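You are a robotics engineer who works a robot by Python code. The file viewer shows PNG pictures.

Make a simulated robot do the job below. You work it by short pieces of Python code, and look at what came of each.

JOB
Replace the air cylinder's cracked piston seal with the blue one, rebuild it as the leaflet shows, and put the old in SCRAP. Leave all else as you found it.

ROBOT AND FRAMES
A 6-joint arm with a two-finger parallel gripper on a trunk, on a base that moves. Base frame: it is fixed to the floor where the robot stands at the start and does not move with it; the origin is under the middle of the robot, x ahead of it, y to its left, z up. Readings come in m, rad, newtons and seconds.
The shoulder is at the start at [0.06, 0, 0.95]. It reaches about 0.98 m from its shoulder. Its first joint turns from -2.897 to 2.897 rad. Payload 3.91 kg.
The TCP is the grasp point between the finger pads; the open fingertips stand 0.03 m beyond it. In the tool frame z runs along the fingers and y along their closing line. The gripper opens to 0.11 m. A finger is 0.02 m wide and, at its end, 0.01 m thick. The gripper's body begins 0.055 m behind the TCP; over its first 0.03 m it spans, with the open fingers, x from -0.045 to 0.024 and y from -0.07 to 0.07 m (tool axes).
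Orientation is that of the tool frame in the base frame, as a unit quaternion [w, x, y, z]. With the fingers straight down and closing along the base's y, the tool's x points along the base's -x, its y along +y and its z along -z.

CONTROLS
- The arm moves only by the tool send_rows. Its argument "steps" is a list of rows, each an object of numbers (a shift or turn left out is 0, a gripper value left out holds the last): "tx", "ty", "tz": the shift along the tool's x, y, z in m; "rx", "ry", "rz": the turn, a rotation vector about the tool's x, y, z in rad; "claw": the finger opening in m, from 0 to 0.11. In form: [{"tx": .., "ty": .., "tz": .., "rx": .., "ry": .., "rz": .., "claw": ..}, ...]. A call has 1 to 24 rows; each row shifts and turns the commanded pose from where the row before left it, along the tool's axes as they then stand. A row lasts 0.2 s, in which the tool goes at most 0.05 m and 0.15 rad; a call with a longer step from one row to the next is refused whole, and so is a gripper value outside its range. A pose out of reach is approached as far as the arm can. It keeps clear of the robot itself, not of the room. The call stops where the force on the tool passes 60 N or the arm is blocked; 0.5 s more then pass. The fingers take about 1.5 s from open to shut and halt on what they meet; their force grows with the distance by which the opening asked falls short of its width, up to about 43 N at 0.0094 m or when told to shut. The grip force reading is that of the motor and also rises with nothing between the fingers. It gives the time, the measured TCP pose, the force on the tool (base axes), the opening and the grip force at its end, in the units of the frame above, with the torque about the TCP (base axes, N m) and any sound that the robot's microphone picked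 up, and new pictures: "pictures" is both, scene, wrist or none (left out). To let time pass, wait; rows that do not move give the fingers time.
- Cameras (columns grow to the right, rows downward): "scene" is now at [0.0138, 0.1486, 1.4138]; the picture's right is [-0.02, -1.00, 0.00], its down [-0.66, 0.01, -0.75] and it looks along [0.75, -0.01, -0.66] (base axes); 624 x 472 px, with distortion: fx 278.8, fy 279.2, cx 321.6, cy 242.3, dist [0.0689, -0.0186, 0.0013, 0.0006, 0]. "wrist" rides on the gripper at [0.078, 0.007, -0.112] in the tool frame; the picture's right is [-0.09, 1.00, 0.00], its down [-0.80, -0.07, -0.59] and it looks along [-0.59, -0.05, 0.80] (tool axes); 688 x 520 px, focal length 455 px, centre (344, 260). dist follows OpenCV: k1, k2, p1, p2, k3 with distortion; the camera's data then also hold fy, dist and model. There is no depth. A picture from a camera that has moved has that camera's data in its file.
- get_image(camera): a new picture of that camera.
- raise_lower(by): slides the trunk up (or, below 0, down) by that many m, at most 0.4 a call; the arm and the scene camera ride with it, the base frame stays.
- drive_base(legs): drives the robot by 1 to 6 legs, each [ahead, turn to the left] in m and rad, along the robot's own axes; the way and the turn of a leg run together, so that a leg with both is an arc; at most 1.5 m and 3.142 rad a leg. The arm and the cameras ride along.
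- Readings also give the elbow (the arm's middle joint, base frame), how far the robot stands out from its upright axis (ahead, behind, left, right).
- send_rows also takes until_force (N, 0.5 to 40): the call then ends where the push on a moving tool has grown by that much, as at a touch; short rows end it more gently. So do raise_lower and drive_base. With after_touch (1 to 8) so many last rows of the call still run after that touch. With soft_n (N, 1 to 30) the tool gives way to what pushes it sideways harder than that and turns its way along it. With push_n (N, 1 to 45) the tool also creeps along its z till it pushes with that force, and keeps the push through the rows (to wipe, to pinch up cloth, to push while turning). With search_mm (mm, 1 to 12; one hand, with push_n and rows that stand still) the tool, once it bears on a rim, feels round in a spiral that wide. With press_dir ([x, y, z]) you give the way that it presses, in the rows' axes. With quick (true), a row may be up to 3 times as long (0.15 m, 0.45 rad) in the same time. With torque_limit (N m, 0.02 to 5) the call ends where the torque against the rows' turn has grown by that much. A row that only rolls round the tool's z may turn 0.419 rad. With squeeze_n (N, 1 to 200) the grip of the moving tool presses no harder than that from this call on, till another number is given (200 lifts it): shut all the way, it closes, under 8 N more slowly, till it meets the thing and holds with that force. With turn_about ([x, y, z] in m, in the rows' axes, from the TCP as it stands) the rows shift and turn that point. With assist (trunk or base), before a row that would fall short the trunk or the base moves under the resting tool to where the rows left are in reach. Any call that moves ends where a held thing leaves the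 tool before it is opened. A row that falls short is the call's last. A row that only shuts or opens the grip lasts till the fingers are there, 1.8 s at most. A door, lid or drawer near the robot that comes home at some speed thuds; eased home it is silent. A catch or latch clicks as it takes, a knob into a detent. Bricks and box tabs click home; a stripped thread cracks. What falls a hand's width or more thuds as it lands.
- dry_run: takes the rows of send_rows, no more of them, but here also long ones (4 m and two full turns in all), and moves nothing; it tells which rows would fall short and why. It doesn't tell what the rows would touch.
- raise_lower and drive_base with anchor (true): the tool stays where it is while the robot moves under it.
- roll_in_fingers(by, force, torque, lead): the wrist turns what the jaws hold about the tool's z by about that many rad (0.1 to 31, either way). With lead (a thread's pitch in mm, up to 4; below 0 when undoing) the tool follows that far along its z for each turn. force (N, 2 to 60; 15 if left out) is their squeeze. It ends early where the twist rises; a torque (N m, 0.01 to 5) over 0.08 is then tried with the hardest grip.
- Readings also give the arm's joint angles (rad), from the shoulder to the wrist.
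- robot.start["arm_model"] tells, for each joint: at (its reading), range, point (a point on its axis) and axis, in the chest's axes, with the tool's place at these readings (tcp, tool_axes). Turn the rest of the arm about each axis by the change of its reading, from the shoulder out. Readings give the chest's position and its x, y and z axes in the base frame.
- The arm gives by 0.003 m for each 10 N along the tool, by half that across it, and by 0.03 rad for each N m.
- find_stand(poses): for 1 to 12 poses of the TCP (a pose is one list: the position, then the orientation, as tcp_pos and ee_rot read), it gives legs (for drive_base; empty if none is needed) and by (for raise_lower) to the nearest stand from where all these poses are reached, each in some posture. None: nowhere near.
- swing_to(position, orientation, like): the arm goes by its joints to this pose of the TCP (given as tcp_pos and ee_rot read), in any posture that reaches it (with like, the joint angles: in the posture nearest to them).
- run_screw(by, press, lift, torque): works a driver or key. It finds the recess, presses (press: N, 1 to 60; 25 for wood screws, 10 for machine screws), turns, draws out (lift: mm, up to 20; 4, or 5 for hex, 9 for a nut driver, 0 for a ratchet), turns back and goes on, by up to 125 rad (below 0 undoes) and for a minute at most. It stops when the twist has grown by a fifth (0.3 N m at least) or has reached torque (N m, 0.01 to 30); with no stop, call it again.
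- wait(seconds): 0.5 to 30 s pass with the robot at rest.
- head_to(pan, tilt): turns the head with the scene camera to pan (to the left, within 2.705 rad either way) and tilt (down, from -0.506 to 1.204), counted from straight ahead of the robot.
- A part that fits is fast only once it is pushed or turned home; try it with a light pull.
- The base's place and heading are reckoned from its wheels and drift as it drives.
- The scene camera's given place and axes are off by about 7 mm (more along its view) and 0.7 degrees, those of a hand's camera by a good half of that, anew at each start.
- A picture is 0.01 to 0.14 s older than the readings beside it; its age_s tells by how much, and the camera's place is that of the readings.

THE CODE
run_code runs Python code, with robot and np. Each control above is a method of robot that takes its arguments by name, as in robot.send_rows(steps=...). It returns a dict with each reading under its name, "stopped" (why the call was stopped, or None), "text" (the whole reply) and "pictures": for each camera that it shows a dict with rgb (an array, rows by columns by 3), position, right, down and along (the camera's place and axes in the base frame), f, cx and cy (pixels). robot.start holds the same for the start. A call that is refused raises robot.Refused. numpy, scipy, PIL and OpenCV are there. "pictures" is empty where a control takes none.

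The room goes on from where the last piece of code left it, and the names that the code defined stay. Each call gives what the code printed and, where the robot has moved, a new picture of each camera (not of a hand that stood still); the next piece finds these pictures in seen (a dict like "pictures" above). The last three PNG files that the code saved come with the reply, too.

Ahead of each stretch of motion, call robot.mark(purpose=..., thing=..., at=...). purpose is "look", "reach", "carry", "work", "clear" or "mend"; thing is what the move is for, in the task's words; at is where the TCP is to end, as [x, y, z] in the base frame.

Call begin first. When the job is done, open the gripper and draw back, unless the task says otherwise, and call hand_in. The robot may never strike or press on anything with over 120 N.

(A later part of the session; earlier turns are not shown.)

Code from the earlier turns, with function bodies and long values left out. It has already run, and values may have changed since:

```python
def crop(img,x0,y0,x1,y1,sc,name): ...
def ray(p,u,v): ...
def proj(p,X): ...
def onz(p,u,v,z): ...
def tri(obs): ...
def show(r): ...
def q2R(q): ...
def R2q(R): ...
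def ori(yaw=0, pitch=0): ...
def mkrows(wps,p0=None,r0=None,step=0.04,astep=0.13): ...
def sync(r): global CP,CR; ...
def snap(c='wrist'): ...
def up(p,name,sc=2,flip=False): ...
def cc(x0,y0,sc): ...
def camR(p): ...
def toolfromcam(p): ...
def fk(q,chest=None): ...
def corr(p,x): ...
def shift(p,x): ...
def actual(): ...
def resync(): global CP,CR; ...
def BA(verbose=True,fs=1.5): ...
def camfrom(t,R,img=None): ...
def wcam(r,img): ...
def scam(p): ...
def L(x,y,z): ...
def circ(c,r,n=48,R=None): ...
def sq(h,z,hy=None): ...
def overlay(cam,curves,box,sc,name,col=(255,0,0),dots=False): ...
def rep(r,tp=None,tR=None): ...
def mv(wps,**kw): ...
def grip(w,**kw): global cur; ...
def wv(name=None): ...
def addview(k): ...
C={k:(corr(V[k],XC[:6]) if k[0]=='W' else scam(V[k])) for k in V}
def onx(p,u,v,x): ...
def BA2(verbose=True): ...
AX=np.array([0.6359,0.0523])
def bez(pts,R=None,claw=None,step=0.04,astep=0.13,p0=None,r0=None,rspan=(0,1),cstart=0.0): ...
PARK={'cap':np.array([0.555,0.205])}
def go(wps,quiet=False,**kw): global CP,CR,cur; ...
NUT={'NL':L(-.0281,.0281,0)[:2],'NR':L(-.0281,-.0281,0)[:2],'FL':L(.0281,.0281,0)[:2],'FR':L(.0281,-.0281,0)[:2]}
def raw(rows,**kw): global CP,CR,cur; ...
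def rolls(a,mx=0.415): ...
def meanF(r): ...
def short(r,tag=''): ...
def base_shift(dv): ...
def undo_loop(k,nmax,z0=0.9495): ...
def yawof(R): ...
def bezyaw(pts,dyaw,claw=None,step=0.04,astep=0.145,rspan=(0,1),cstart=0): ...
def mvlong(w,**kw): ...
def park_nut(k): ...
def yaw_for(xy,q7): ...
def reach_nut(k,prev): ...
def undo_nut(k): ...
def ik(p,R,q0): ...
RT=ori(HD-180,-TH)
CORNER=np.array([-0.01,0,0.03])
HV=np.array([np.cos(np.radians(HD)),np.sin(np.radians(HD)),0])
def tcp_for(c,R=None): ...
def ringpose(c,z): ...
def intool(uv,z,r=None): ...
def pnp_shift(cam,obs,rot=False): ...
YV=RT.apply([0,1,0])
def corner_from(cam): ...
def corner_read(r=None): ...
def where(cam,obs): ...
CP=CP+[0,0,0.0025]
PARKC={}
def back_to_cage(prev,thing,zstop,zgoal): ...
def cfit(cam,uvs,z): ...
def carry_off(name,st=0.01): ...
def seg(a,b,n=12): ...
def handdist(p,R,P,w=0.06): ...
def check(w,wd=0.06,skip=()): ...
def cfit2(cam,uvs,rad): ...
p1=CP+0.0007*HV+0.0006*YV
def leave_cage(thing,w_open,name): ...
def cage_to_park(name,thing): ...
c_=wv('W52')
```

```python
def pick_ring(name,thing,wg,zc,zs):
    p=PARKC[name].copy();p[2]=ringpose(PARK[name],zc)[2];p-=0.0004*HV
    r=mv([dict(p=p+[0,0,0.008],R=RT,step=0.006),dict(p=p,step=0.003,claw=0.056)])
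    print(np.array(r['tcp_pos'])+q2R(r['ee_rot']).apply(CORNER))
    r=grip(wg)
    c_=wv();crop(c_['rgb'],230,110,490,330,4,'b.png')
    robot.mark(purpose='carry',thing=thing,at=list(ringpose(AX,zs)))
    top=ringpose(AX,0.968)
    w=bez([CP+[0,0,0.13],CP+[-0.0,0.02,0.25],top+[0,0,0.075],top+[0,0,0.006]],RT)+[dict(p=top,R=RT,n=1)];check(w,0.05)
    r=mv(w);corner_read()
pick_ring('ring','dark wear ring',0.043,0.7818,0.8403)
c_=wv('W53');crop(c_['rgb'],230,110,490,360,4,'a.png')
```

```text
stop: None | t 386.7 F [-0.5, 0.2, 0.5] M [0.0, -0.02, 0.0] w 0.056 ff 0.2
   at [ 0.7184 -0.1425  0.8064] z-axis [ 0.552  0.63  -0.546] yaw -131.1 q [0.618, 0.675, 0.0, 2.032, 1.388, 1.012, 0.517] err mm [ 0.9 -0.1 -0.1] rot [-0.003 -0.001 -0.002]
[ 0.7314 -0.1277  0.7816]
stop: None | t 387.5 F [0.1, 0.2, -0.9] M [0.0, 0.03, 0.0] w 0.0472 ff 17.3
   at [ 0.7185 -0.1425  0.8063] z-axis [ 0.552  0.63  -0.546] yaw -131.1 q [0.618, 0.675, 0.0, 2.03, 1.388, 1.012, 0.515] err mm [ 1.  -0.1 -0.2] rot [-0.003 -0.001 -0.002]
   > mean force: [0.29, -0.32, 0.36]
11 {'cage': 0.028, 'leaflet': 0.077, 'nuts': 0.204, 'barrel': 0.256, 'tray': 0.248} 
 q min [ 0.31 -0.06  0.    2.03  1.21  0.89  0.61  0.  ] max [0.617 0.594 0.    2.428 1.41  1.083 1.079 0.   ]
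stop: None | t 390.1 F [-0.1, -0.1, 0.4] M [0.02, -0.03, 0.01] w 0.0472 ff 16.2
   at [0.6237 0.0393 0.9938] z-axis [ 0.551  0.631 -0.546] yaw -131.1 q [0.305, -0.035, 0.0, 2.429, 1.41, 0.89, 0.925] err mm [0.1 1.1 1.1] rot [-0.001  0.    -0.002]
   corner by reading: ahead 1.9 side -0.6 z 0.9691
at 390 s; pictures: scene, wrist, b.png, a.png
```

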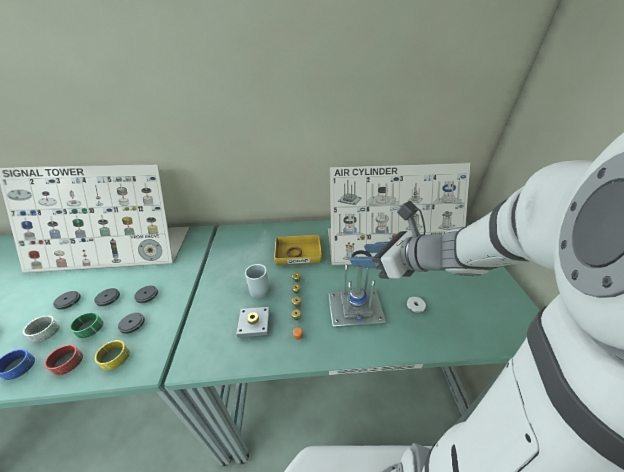

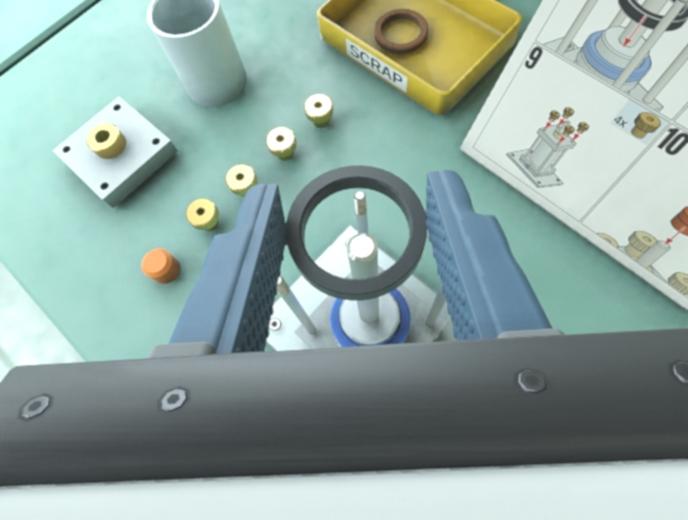

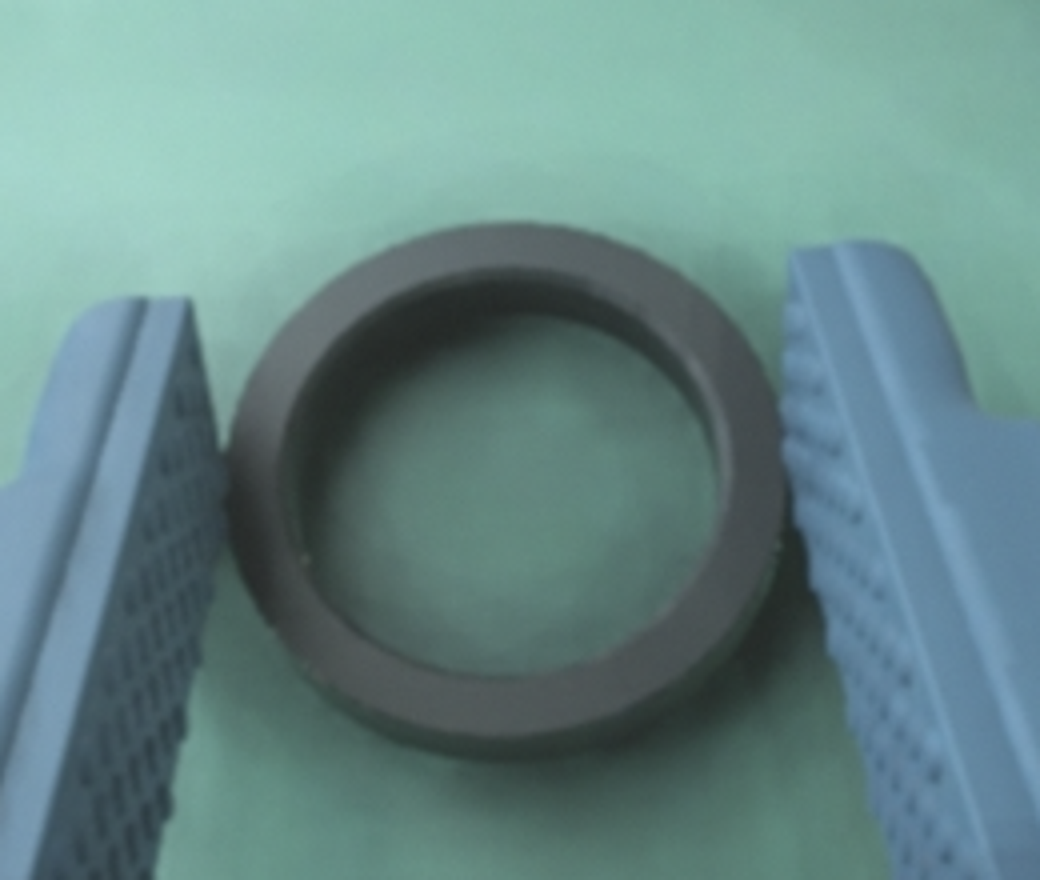

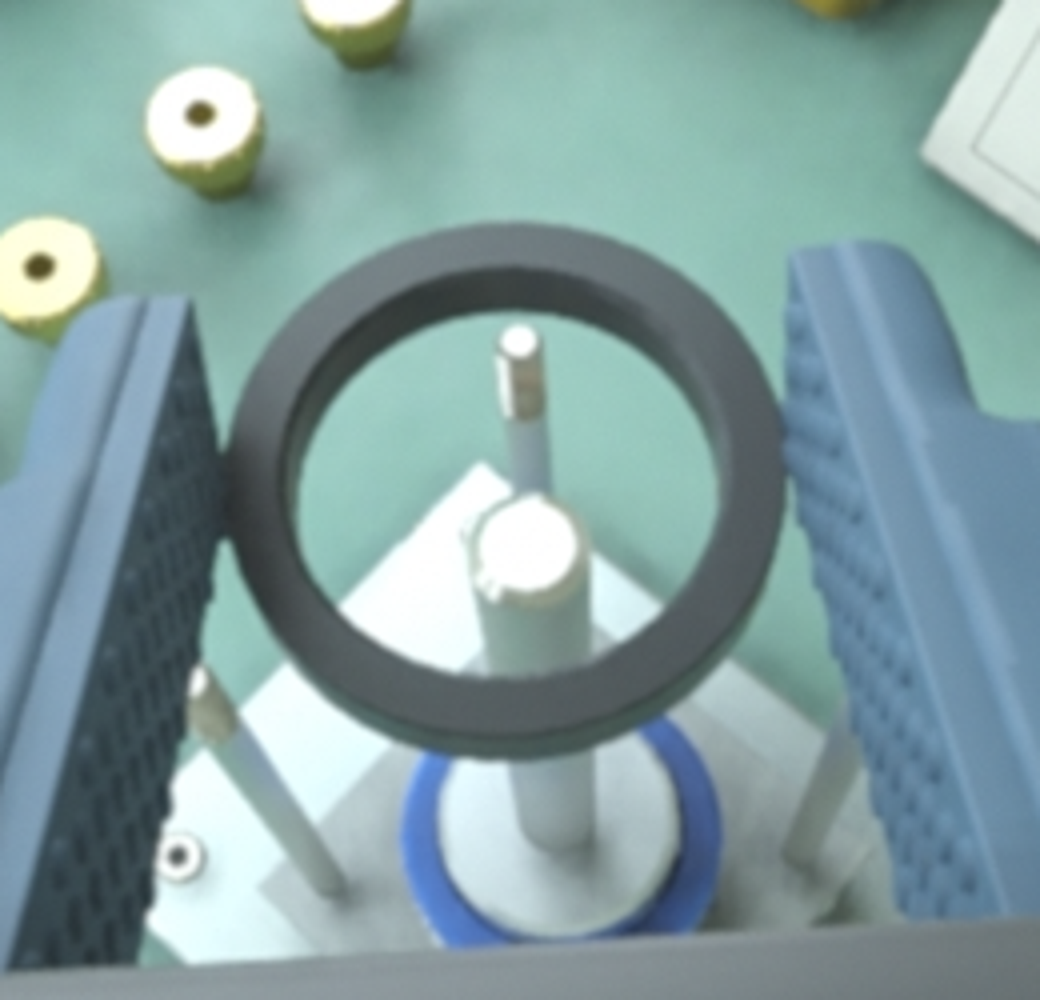

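```python
o_=0.0002*YV+0.0008*HV
r=mv([dict(p=ringpose(AX,0.93)+o_,R=RT,step=0.012),dict(p=ringpose(AX,0.912)+o_,step=0.005),dict(p=ringpose(AX,0.8535)+o_,step=0.01)],until_force=5);corner_read()
c_=wv('W54');crop(c_['rgb'],100,20,600,350,2.4,'a.png');crop(c_['rgb'],270,145,450,325,6,'b.png')
```

```text
stop: None | t 395.3 F [-0.4, -0.2, 0.3] M [-0.03, 0.03, 0.01] w 0.0472 ff 15.9
   at [0.6249 0.0375 0.8777] z-axis [ 0.551  0.631 -0.546] yaw -131.1 q [0.307, 0.271, 0.0, 2.527, 1.74, 0.894, 0.407] err mm [ 0.6 -1.1 -0.5] rot [-0.001  0.    -0.002]
   corner by reading: ahead 1.3 side 1.5 z 0.8530
at 395 s; pictures: scene, wrist, a.png, b.png
```

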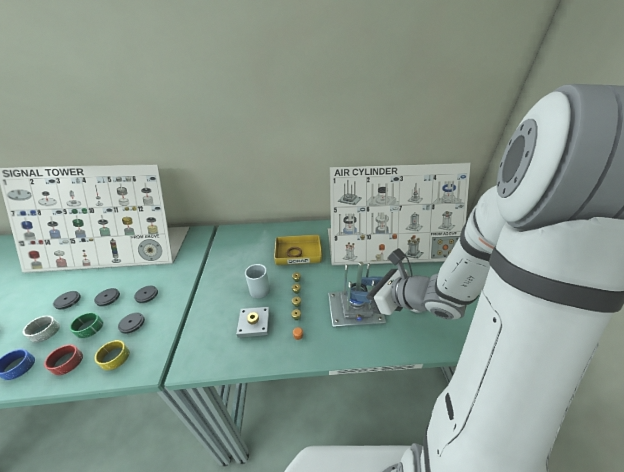

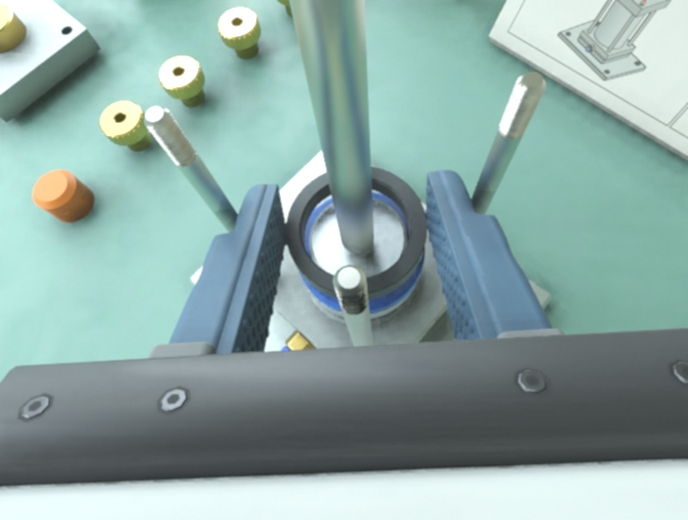

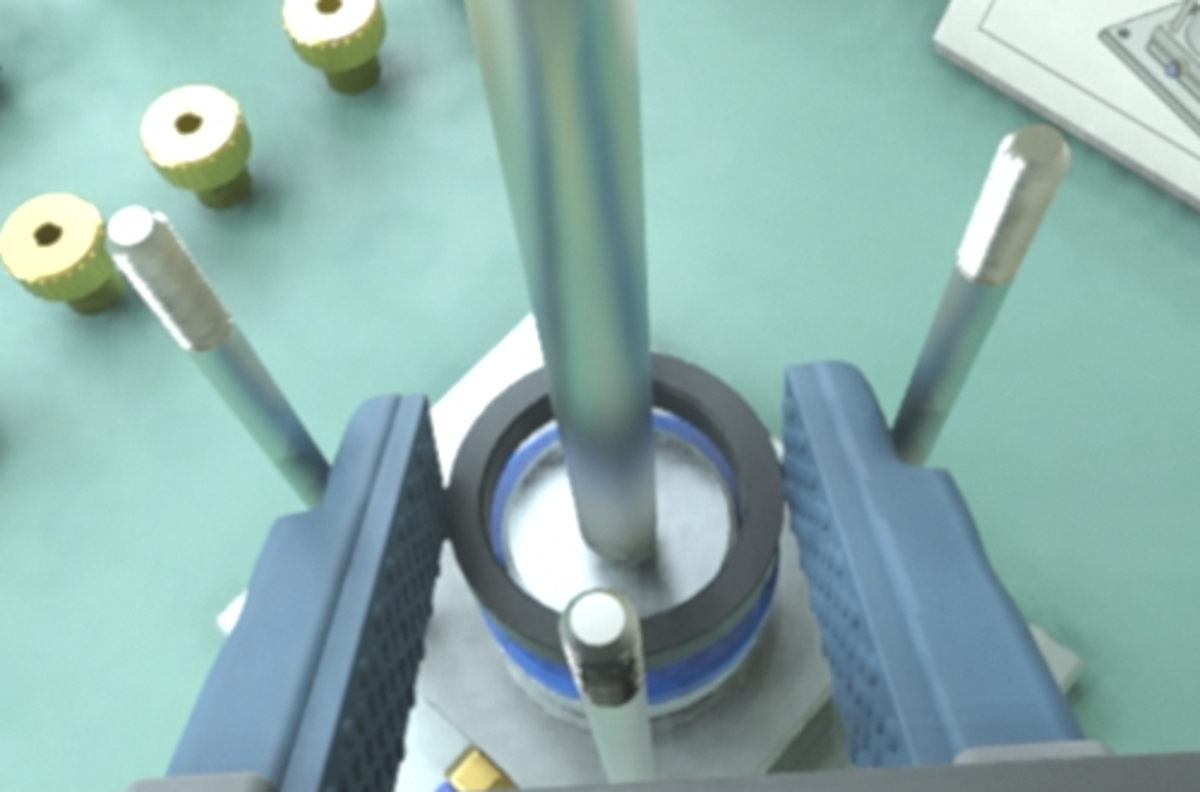

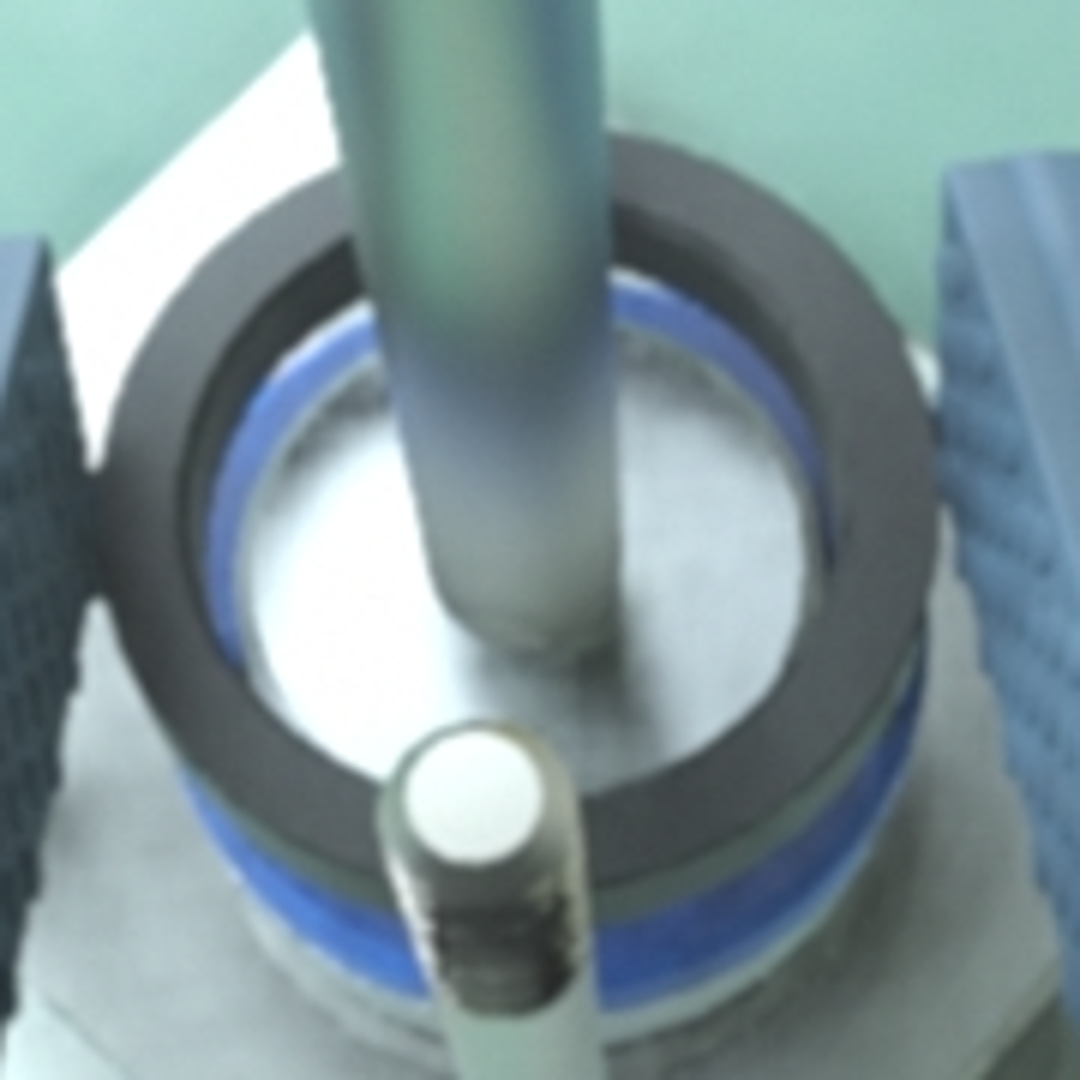

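```python
h_=cc(100,20,2.4)
c2,cn=where(C['W54'],[([*NUT['NL'],0.922],h_(131,226)),([*NUT['FR'],0.922],h_(1040,145)),([*NUT['NR'],0.922],h_(597,618))])
h_=cc(270,145,6)
inner=[h_(*uv) for uv in[(175,500),(235,330),(350,235),(615,200),(775,305),(848,500),(780,690),(640,787),(370,778),(235,675)]]
hub=[h_(*uv) for uv in[(248,570),(280,460),(380,365),(620,335),(750,410),(805,550),(275,690)]]
a1=cfit(c2,inner,cn[2]+0.0062);a2=cfit(c2,hub,0.8465);print(a1,a2)
dd=np.r_[a2[0][:2]-a1[0][:2],0];print(dd@HV,dd@YV)
if np.linalg.norm(dd)<0.0015:
    robot.mark(purpose='work',thing='dark wear ring',at=list(ringpose(AX,0.84)))
    p1=CP+dd
    r=mv([dict(p=p1+[0,0,-0.002],n=1),dict(p=p1+[0,0,-0.018],step=0.002)],until_force=5);corner_read()
    c_=wv('W55');crop(c_['rgb'],100,20,600,350,2.4,'a.png');crop(c_['rgb'],270,145,450,325,6,'b.png')
```

```text
shift mm [-1.6  0.3  0.2 -0.5 -1.   1.6] res [ 0.1  0.1 -0.2 -0.4  0.1  0.3]
   corner by picture: ahead 0.5 side 0.1 z 0.8531
(array([0.6352, 0.0518, 0.019 ]), 'ahead -0.8 side -0.2', 0.0003) (array([0.6357, 0.0519, 0.017 ]), 'ahead -0.4 side 0.1', 0.0003)
0.00035591802010489116 0.0002496285594640689
stop: stopped in row 8: the force on the tool changed by as much as was asked; the commanded pose now lies on the row's line, as far along as the tool got | t 397.5 F [0.9, 0.4, 1.4] M [0.01, 0.0, -0.01] w 0.0472 ff 16.4
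   at [0.6257 0.039  0.8645] z-axis [ 0.55   0.632 -0.546] yaw -131.0 q [0.304, 0.312, 0.0, 2.529, 1.778, 0.902, 0.351] err mm [1.  0.2 4.3] rot [-0.002 -0.    -0.   ]
   corner by reading: ahead 2.9 side 1.1 z 0.8397
at 397 s; pictures: scene, wrist, a.png, b.png
```

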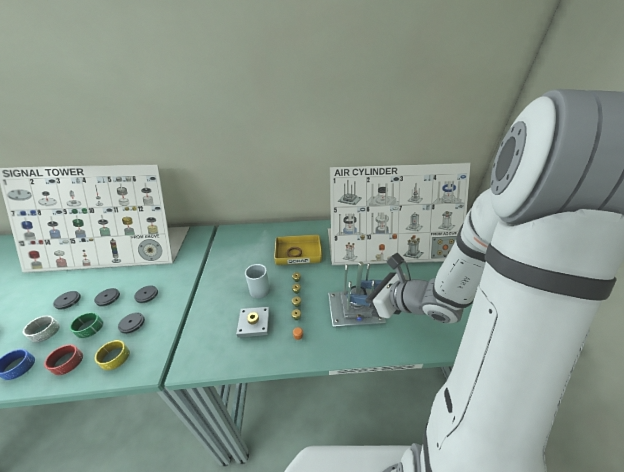

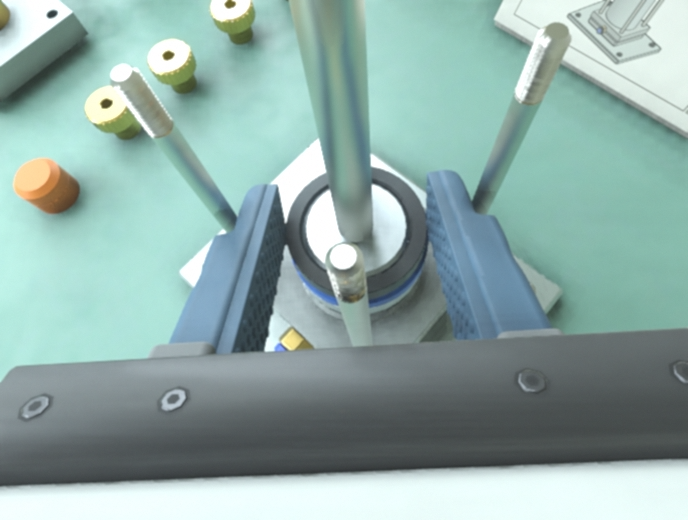

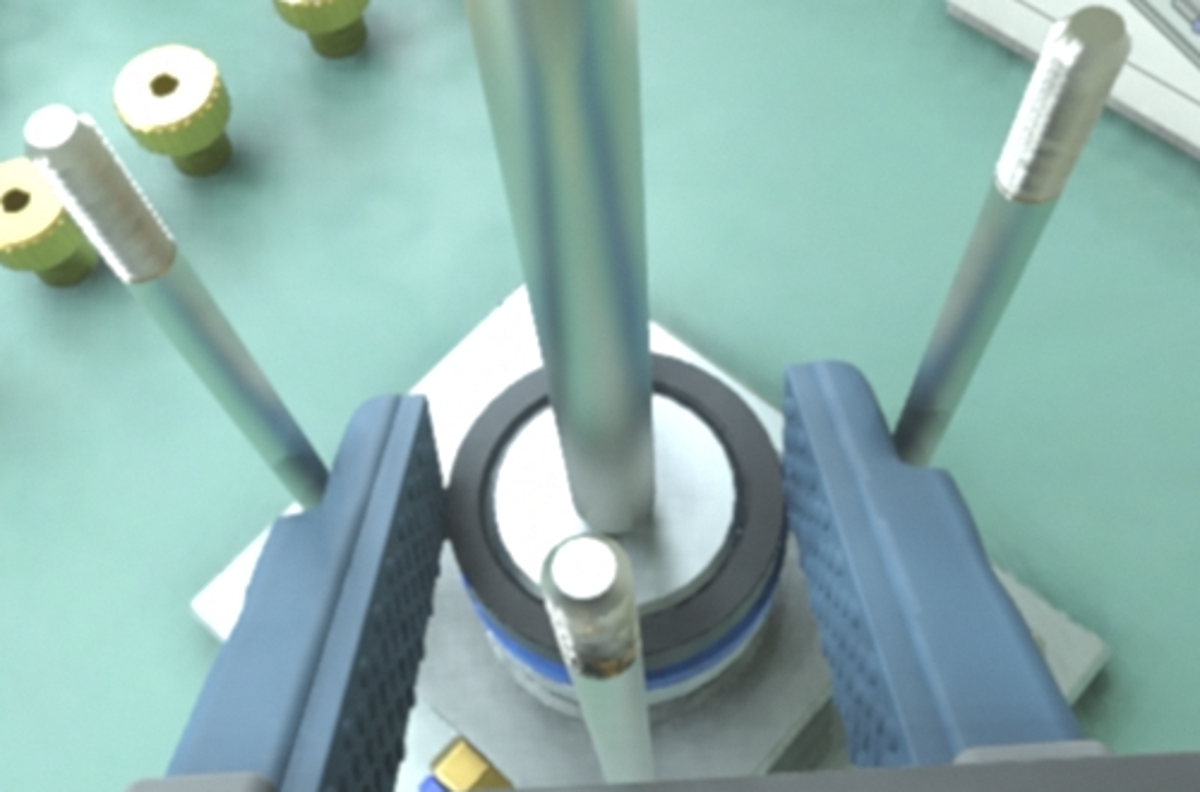

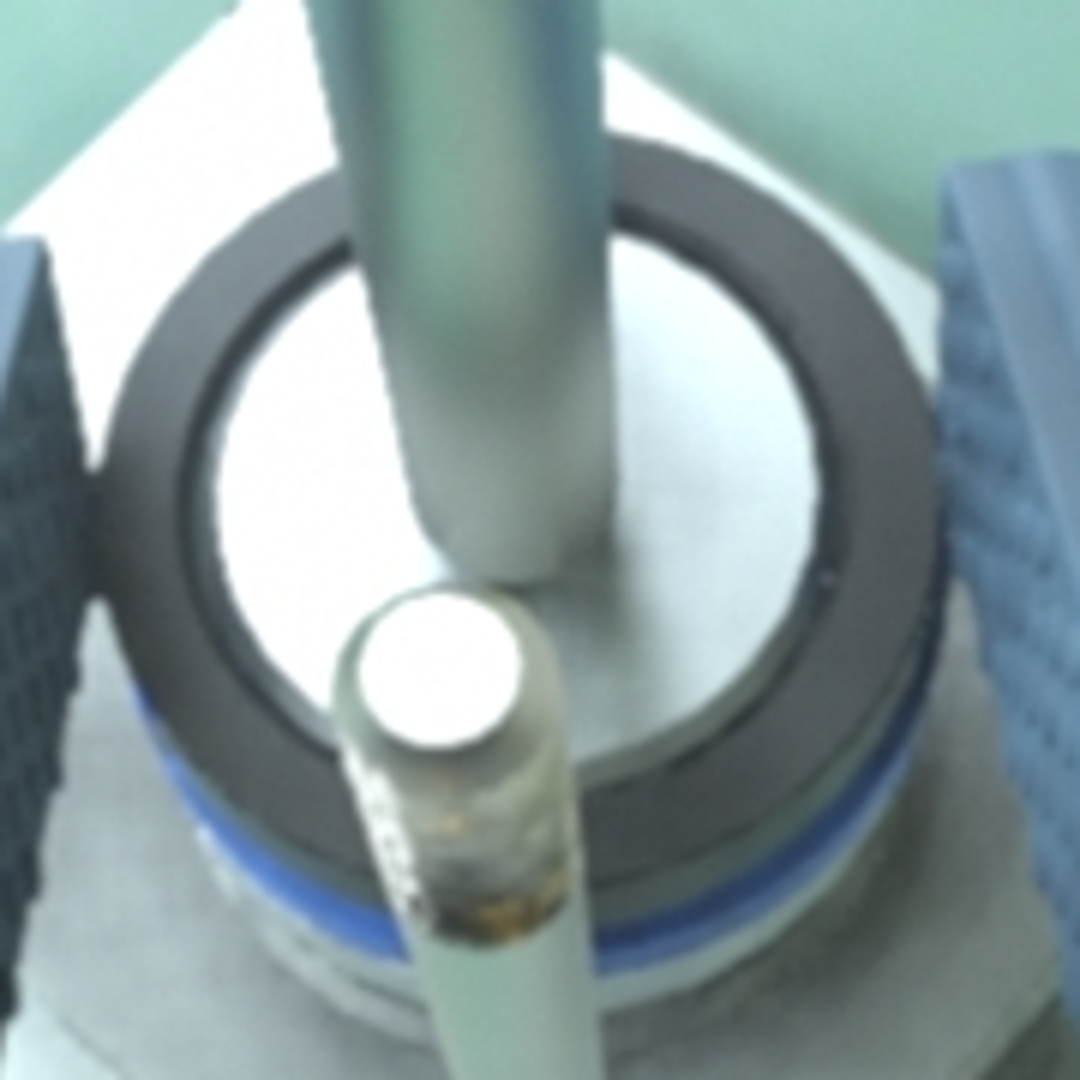

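```python
leave_cage('dark wear ring',0.0512,'W56')
cage_to_park('disc','piston disc')
c_=wv('W57');overlay(c_,[circ([*PARK['disc'],0.787],0.024),circ([*PARK['disc'],0.787],0.007)],(230,130,490,350),4,'a.png',dots=True)
crop(snap('scene')['rgb'],335,262,390,327,15,'c.png')
```

```text
stop: None | t 398.2 F [0.0, 0.5, 1.3] M [0.0, 0.02, 0.01] w 0.051 ff 0.2
   at [0.6257 0.039  0.8642] z-axis [ 0.55   0.632 -0.546] yaw -131.0 q [0.304, 0.314, 0.0, 2.529, 1.778, 0.902, 0.349] err mm [ 1.   0.2 -0.3] rot [-0.002 -0.    -0.   ]
   > mean force: [0.21, -0.02, 0.34]
stop: None | t 399.4 F [-0.2, 0.4, -0.5] M [-0.01, 0.02, 0.04] w 0.051 ff 0.0
   at [0.6234 0.0391 0.8792] z-axis [ 0.55   0.632 -0.546] yaw -131.0 q [0.304, 0.267, 0.0, 2.525, 1.742, 0.892, 0.41] err mm [-1.3  0.3  0.7] rot [-0.002 -0.    -0.   ]
   corner by reading: ahead 1.5 side -0.7 z 0.8544
stop: None | t 402.9 F [0.6, -0.2, -0.8] M [-0.01, -0.03, -0.02] w 0.0602 ff 0.1
   at [ 0.6329 -0.1295  0.8256] z-axis [ 0.549  0.634 -0.545] yaw -130.8 q [0.716, 0.539, 0.0, 2.264, 1.358, 1.031, 0.394] err mm [ 0.2 -0.4  0.9] rot [-0.001 -0.001  0.003]
at 403 s; pictures: scene, wrist, b.png, a.png, c.png
```

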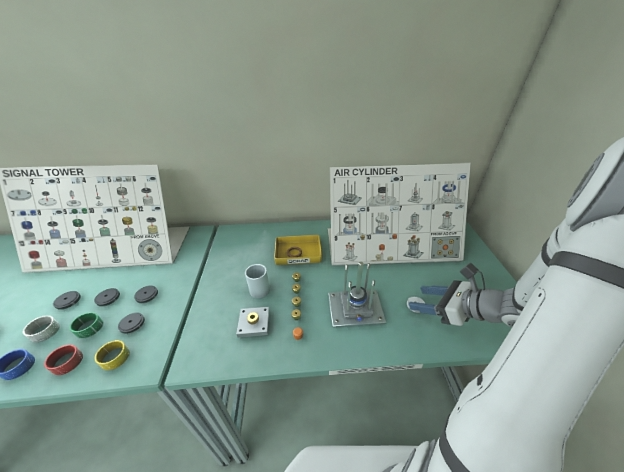

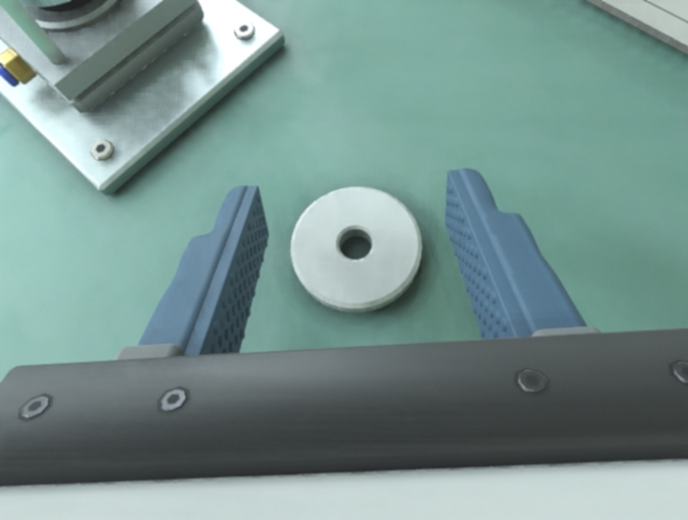

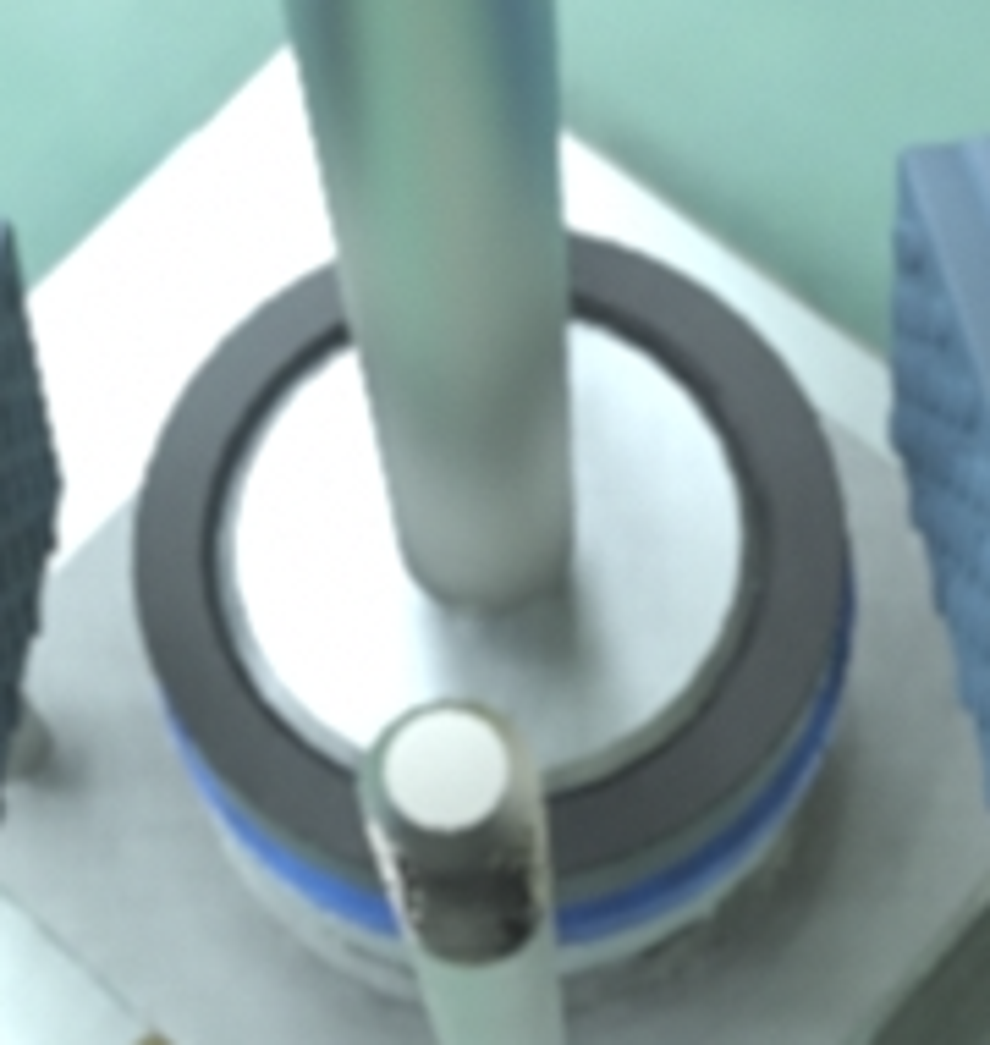

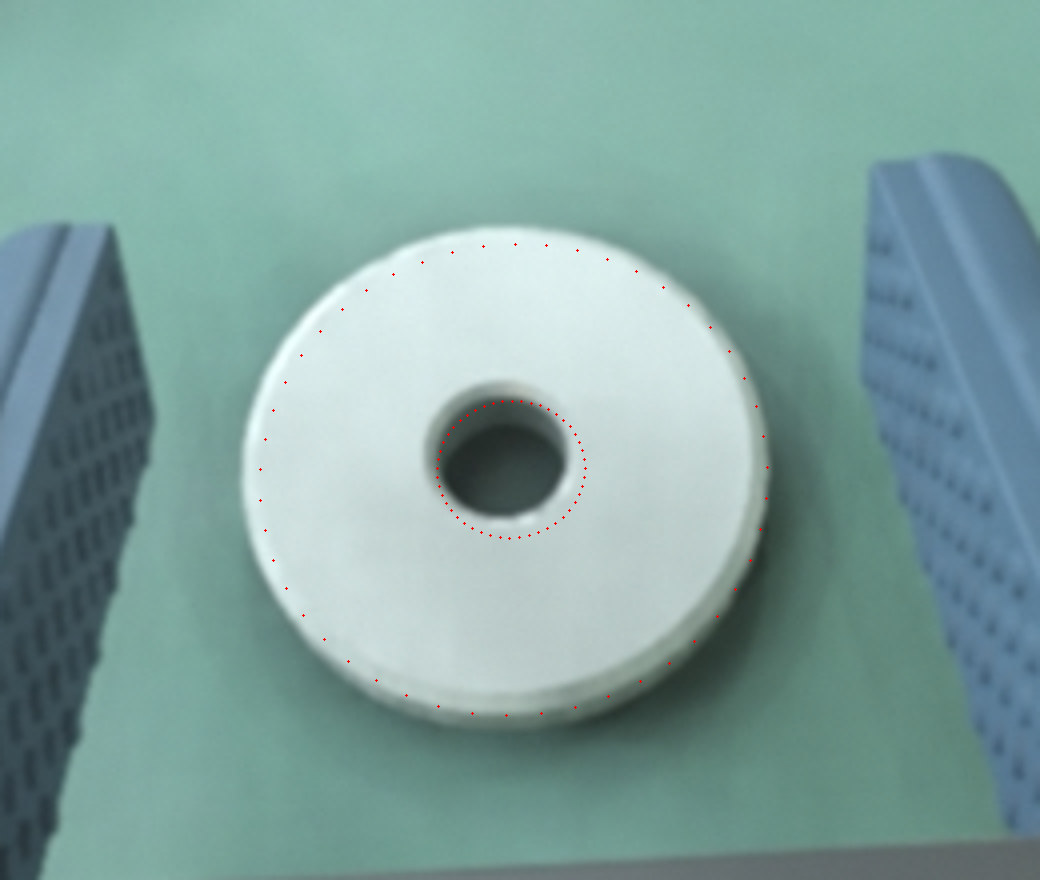

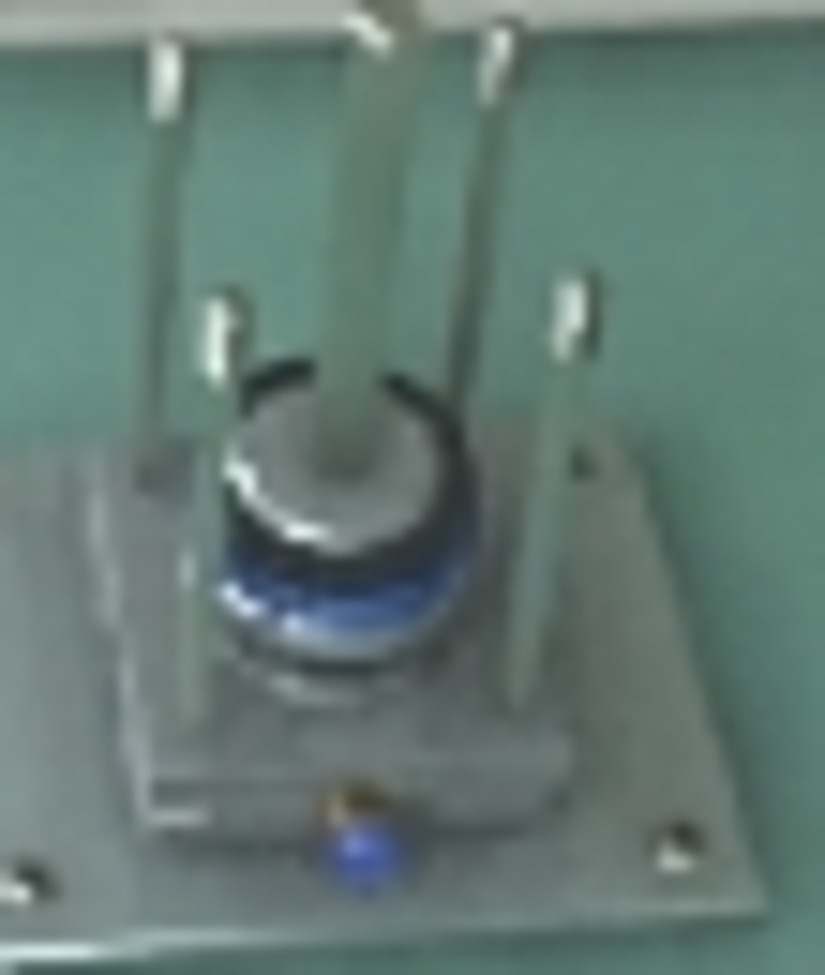

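```python
PARKC['disc']=PARKC['disc']+0.0008*HV-0.0003*YV
pick_ring('disc','piston disc',0.0425,0.7812,0.8488)
c_=wv('W58');crop(c_['rgb'],230,110,490,360,4,'a.png');crop(c_['rgb'],320,190,395,265,12,'c.png')
```

```text
stop: None | t 404.1 F [-0.1, -0.1, 0.6] M [-0.03, -0.03, -0.01] w 0.0561 ff 0.0
   at [ 0.6324 -0.1296  0.8079] z-axis [ 0.549  0.634 -0.545] yaw -130.8 q [0.716, 0.586, 0.0, 2.262, 1.386, 1.023, 0.344] err mm [-0.4 -1.   2. ] rot [-0.001 -0.001  0.003]
[ 0.6453 -0.1147  0.7832]
stop: None | t 404.9 F [-0.5, 0.7, -0.5] M [0.02, -0.02, -0.01] w 0.048 ff 25.8
   at [ 0.6324 -0.1295  0.8078] z-axis [ 0.549  0.634 -0.545] yaw -130.8 q [0.716, 0.586, 0.0, 2.262, 1.386, 1.023, 0.344] err mm [-0.4 -0.9  1.9] rot [-0.001 -0.001  0.003]
   > mean force: [0.05, -0.03, 0.32]
10 {'cage': 0.028, 'leaflet': 0.155, 'nuts': 0.204, 'barrel': 0.256, 'tray': 0.248} 
 q min [ 0.31 -0.08  0.    2.26  1.2   0.89  0.45  0.  ] max [0.712 0.487 0.    2.428 1.41  1.112 1.067 0.   ]
stop: None | t 407.4 F [0.0, 0.2, -0.5] M [-0.02, -0.01, 0.02] w 0.048 ff 25.6
   at [0.6218 0.0383 0.994 ] z-axis [ 0.549  0.634 -0.545] yaw -130.8 q [0.309, -0.037, 0.0, 2.429, 1.405, 0.897, 0.927] err mm [-1.8  0.1  1.3] rot [-0.001 -0.001  0.003]
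   corner by reading: ahead -0.1 side -1.5 z 0.9693
at 407 s; pictures: scene, wrist, b.png, a.png, c.png
```

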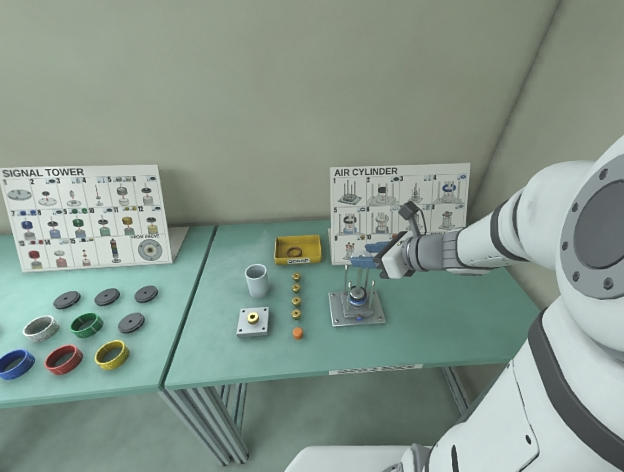

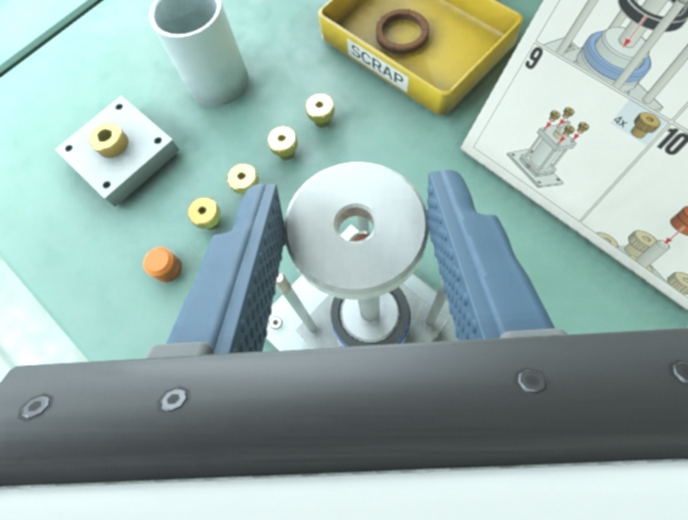

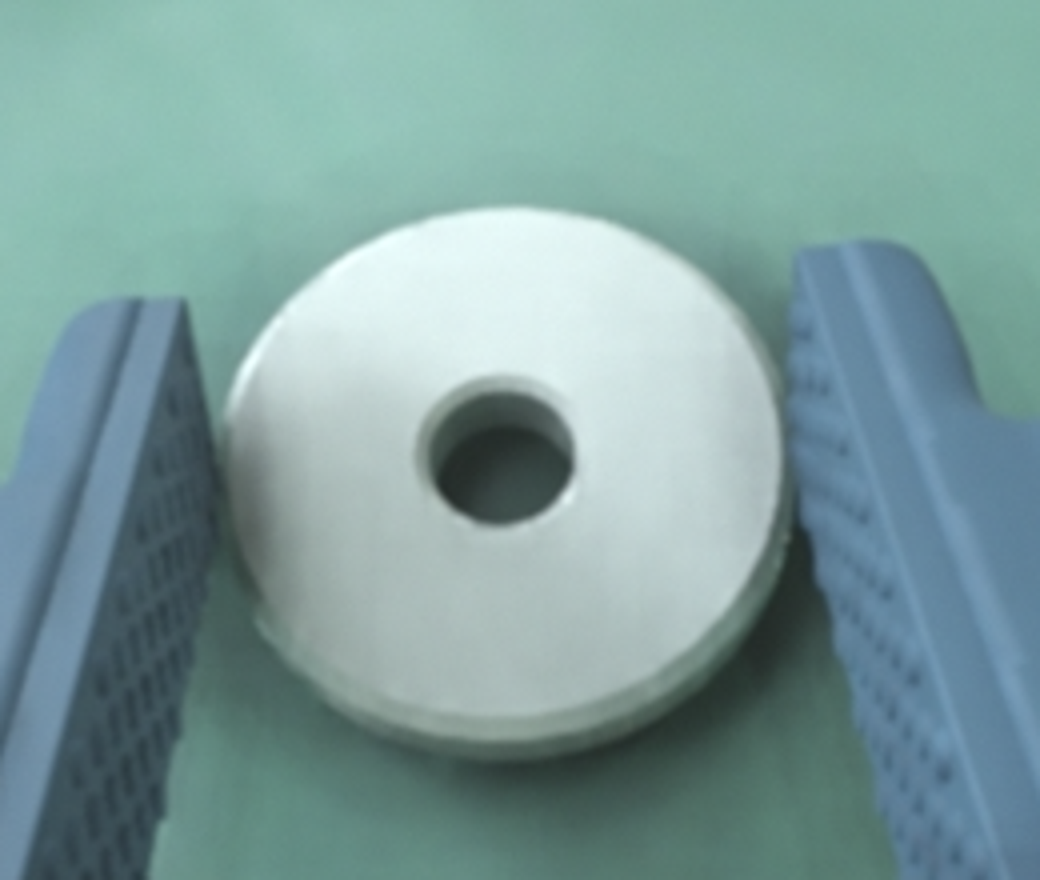

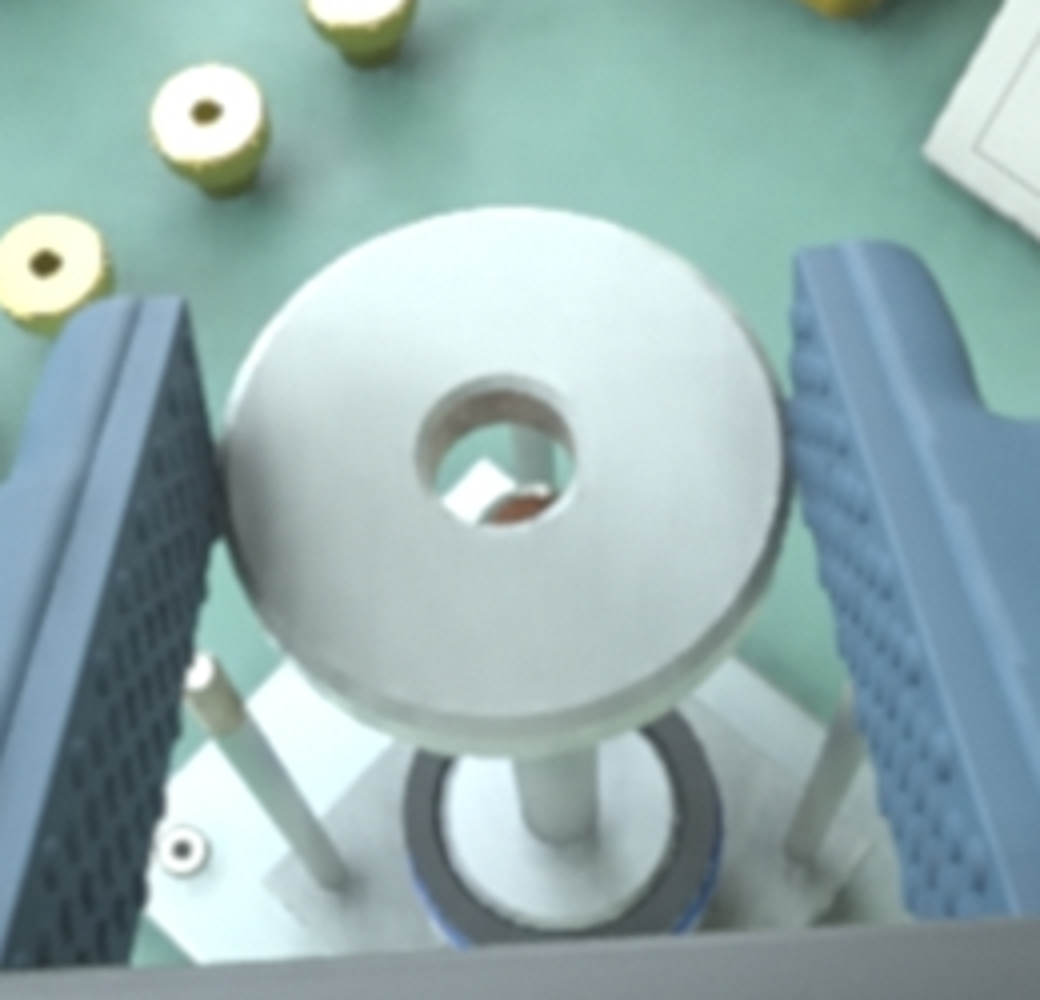

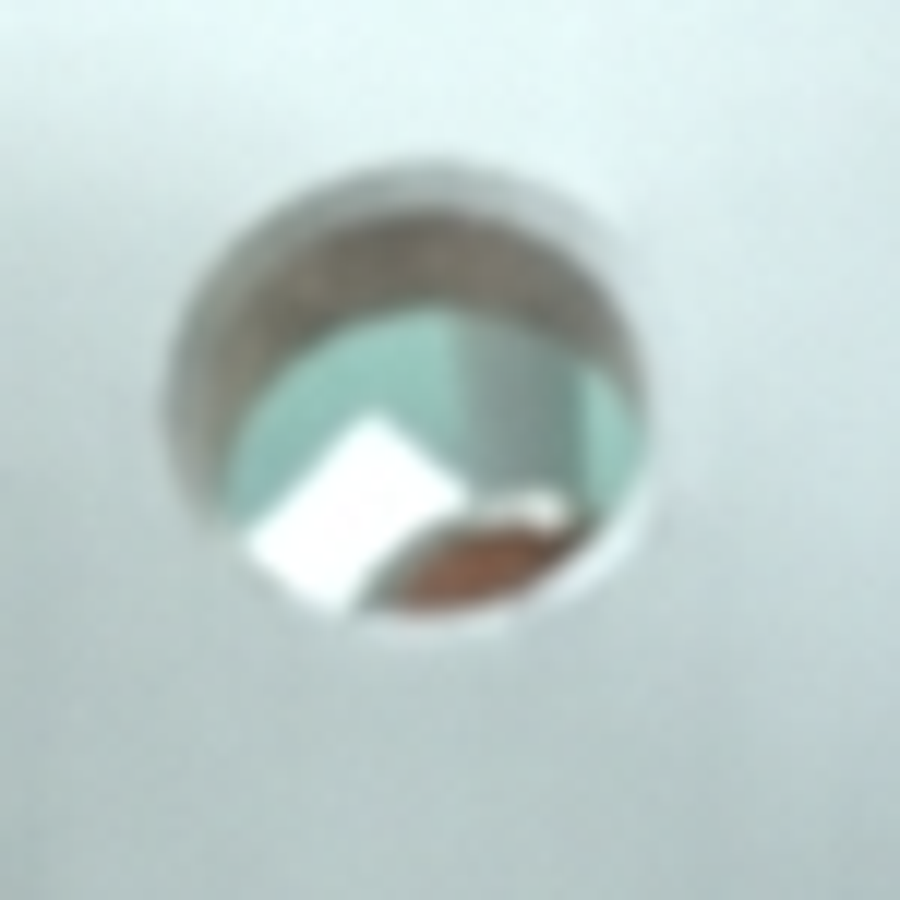

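```python
o_=0.0008*YV+0.0005*HV
r=mv([dict(p=ringpose(AX,0.9585)+o_,R=RT,step=0.003)],until_force=3);corner_read()
c_=wv('W59');crop(c_['rgb'],320,190,395,265,12,'c.png');crop(c_['rgb'],230,110,490,360,4,'a.png')
```

```text
stop: None | t 408.5 F [0.6, 0.2, -0.5] M [0.0, 0.0, 0.0] w 0.048 ff 26.0
   at [0.6226 0.0377 0.9839] z-axis [ 0.549  0.634 -0.545] yaw -130.9 q [0.309, -0.012, 0.0, 2.44, 1.435, 0.89, 0.883] err mm [-2.  -0.3  0.7] rot [-0.    -0.     0.002]
   corner by reading: ahead -0.0 side -0.5 z 0.9592
at 409 s; pictures: scene, wrist, c.png, a.png
```

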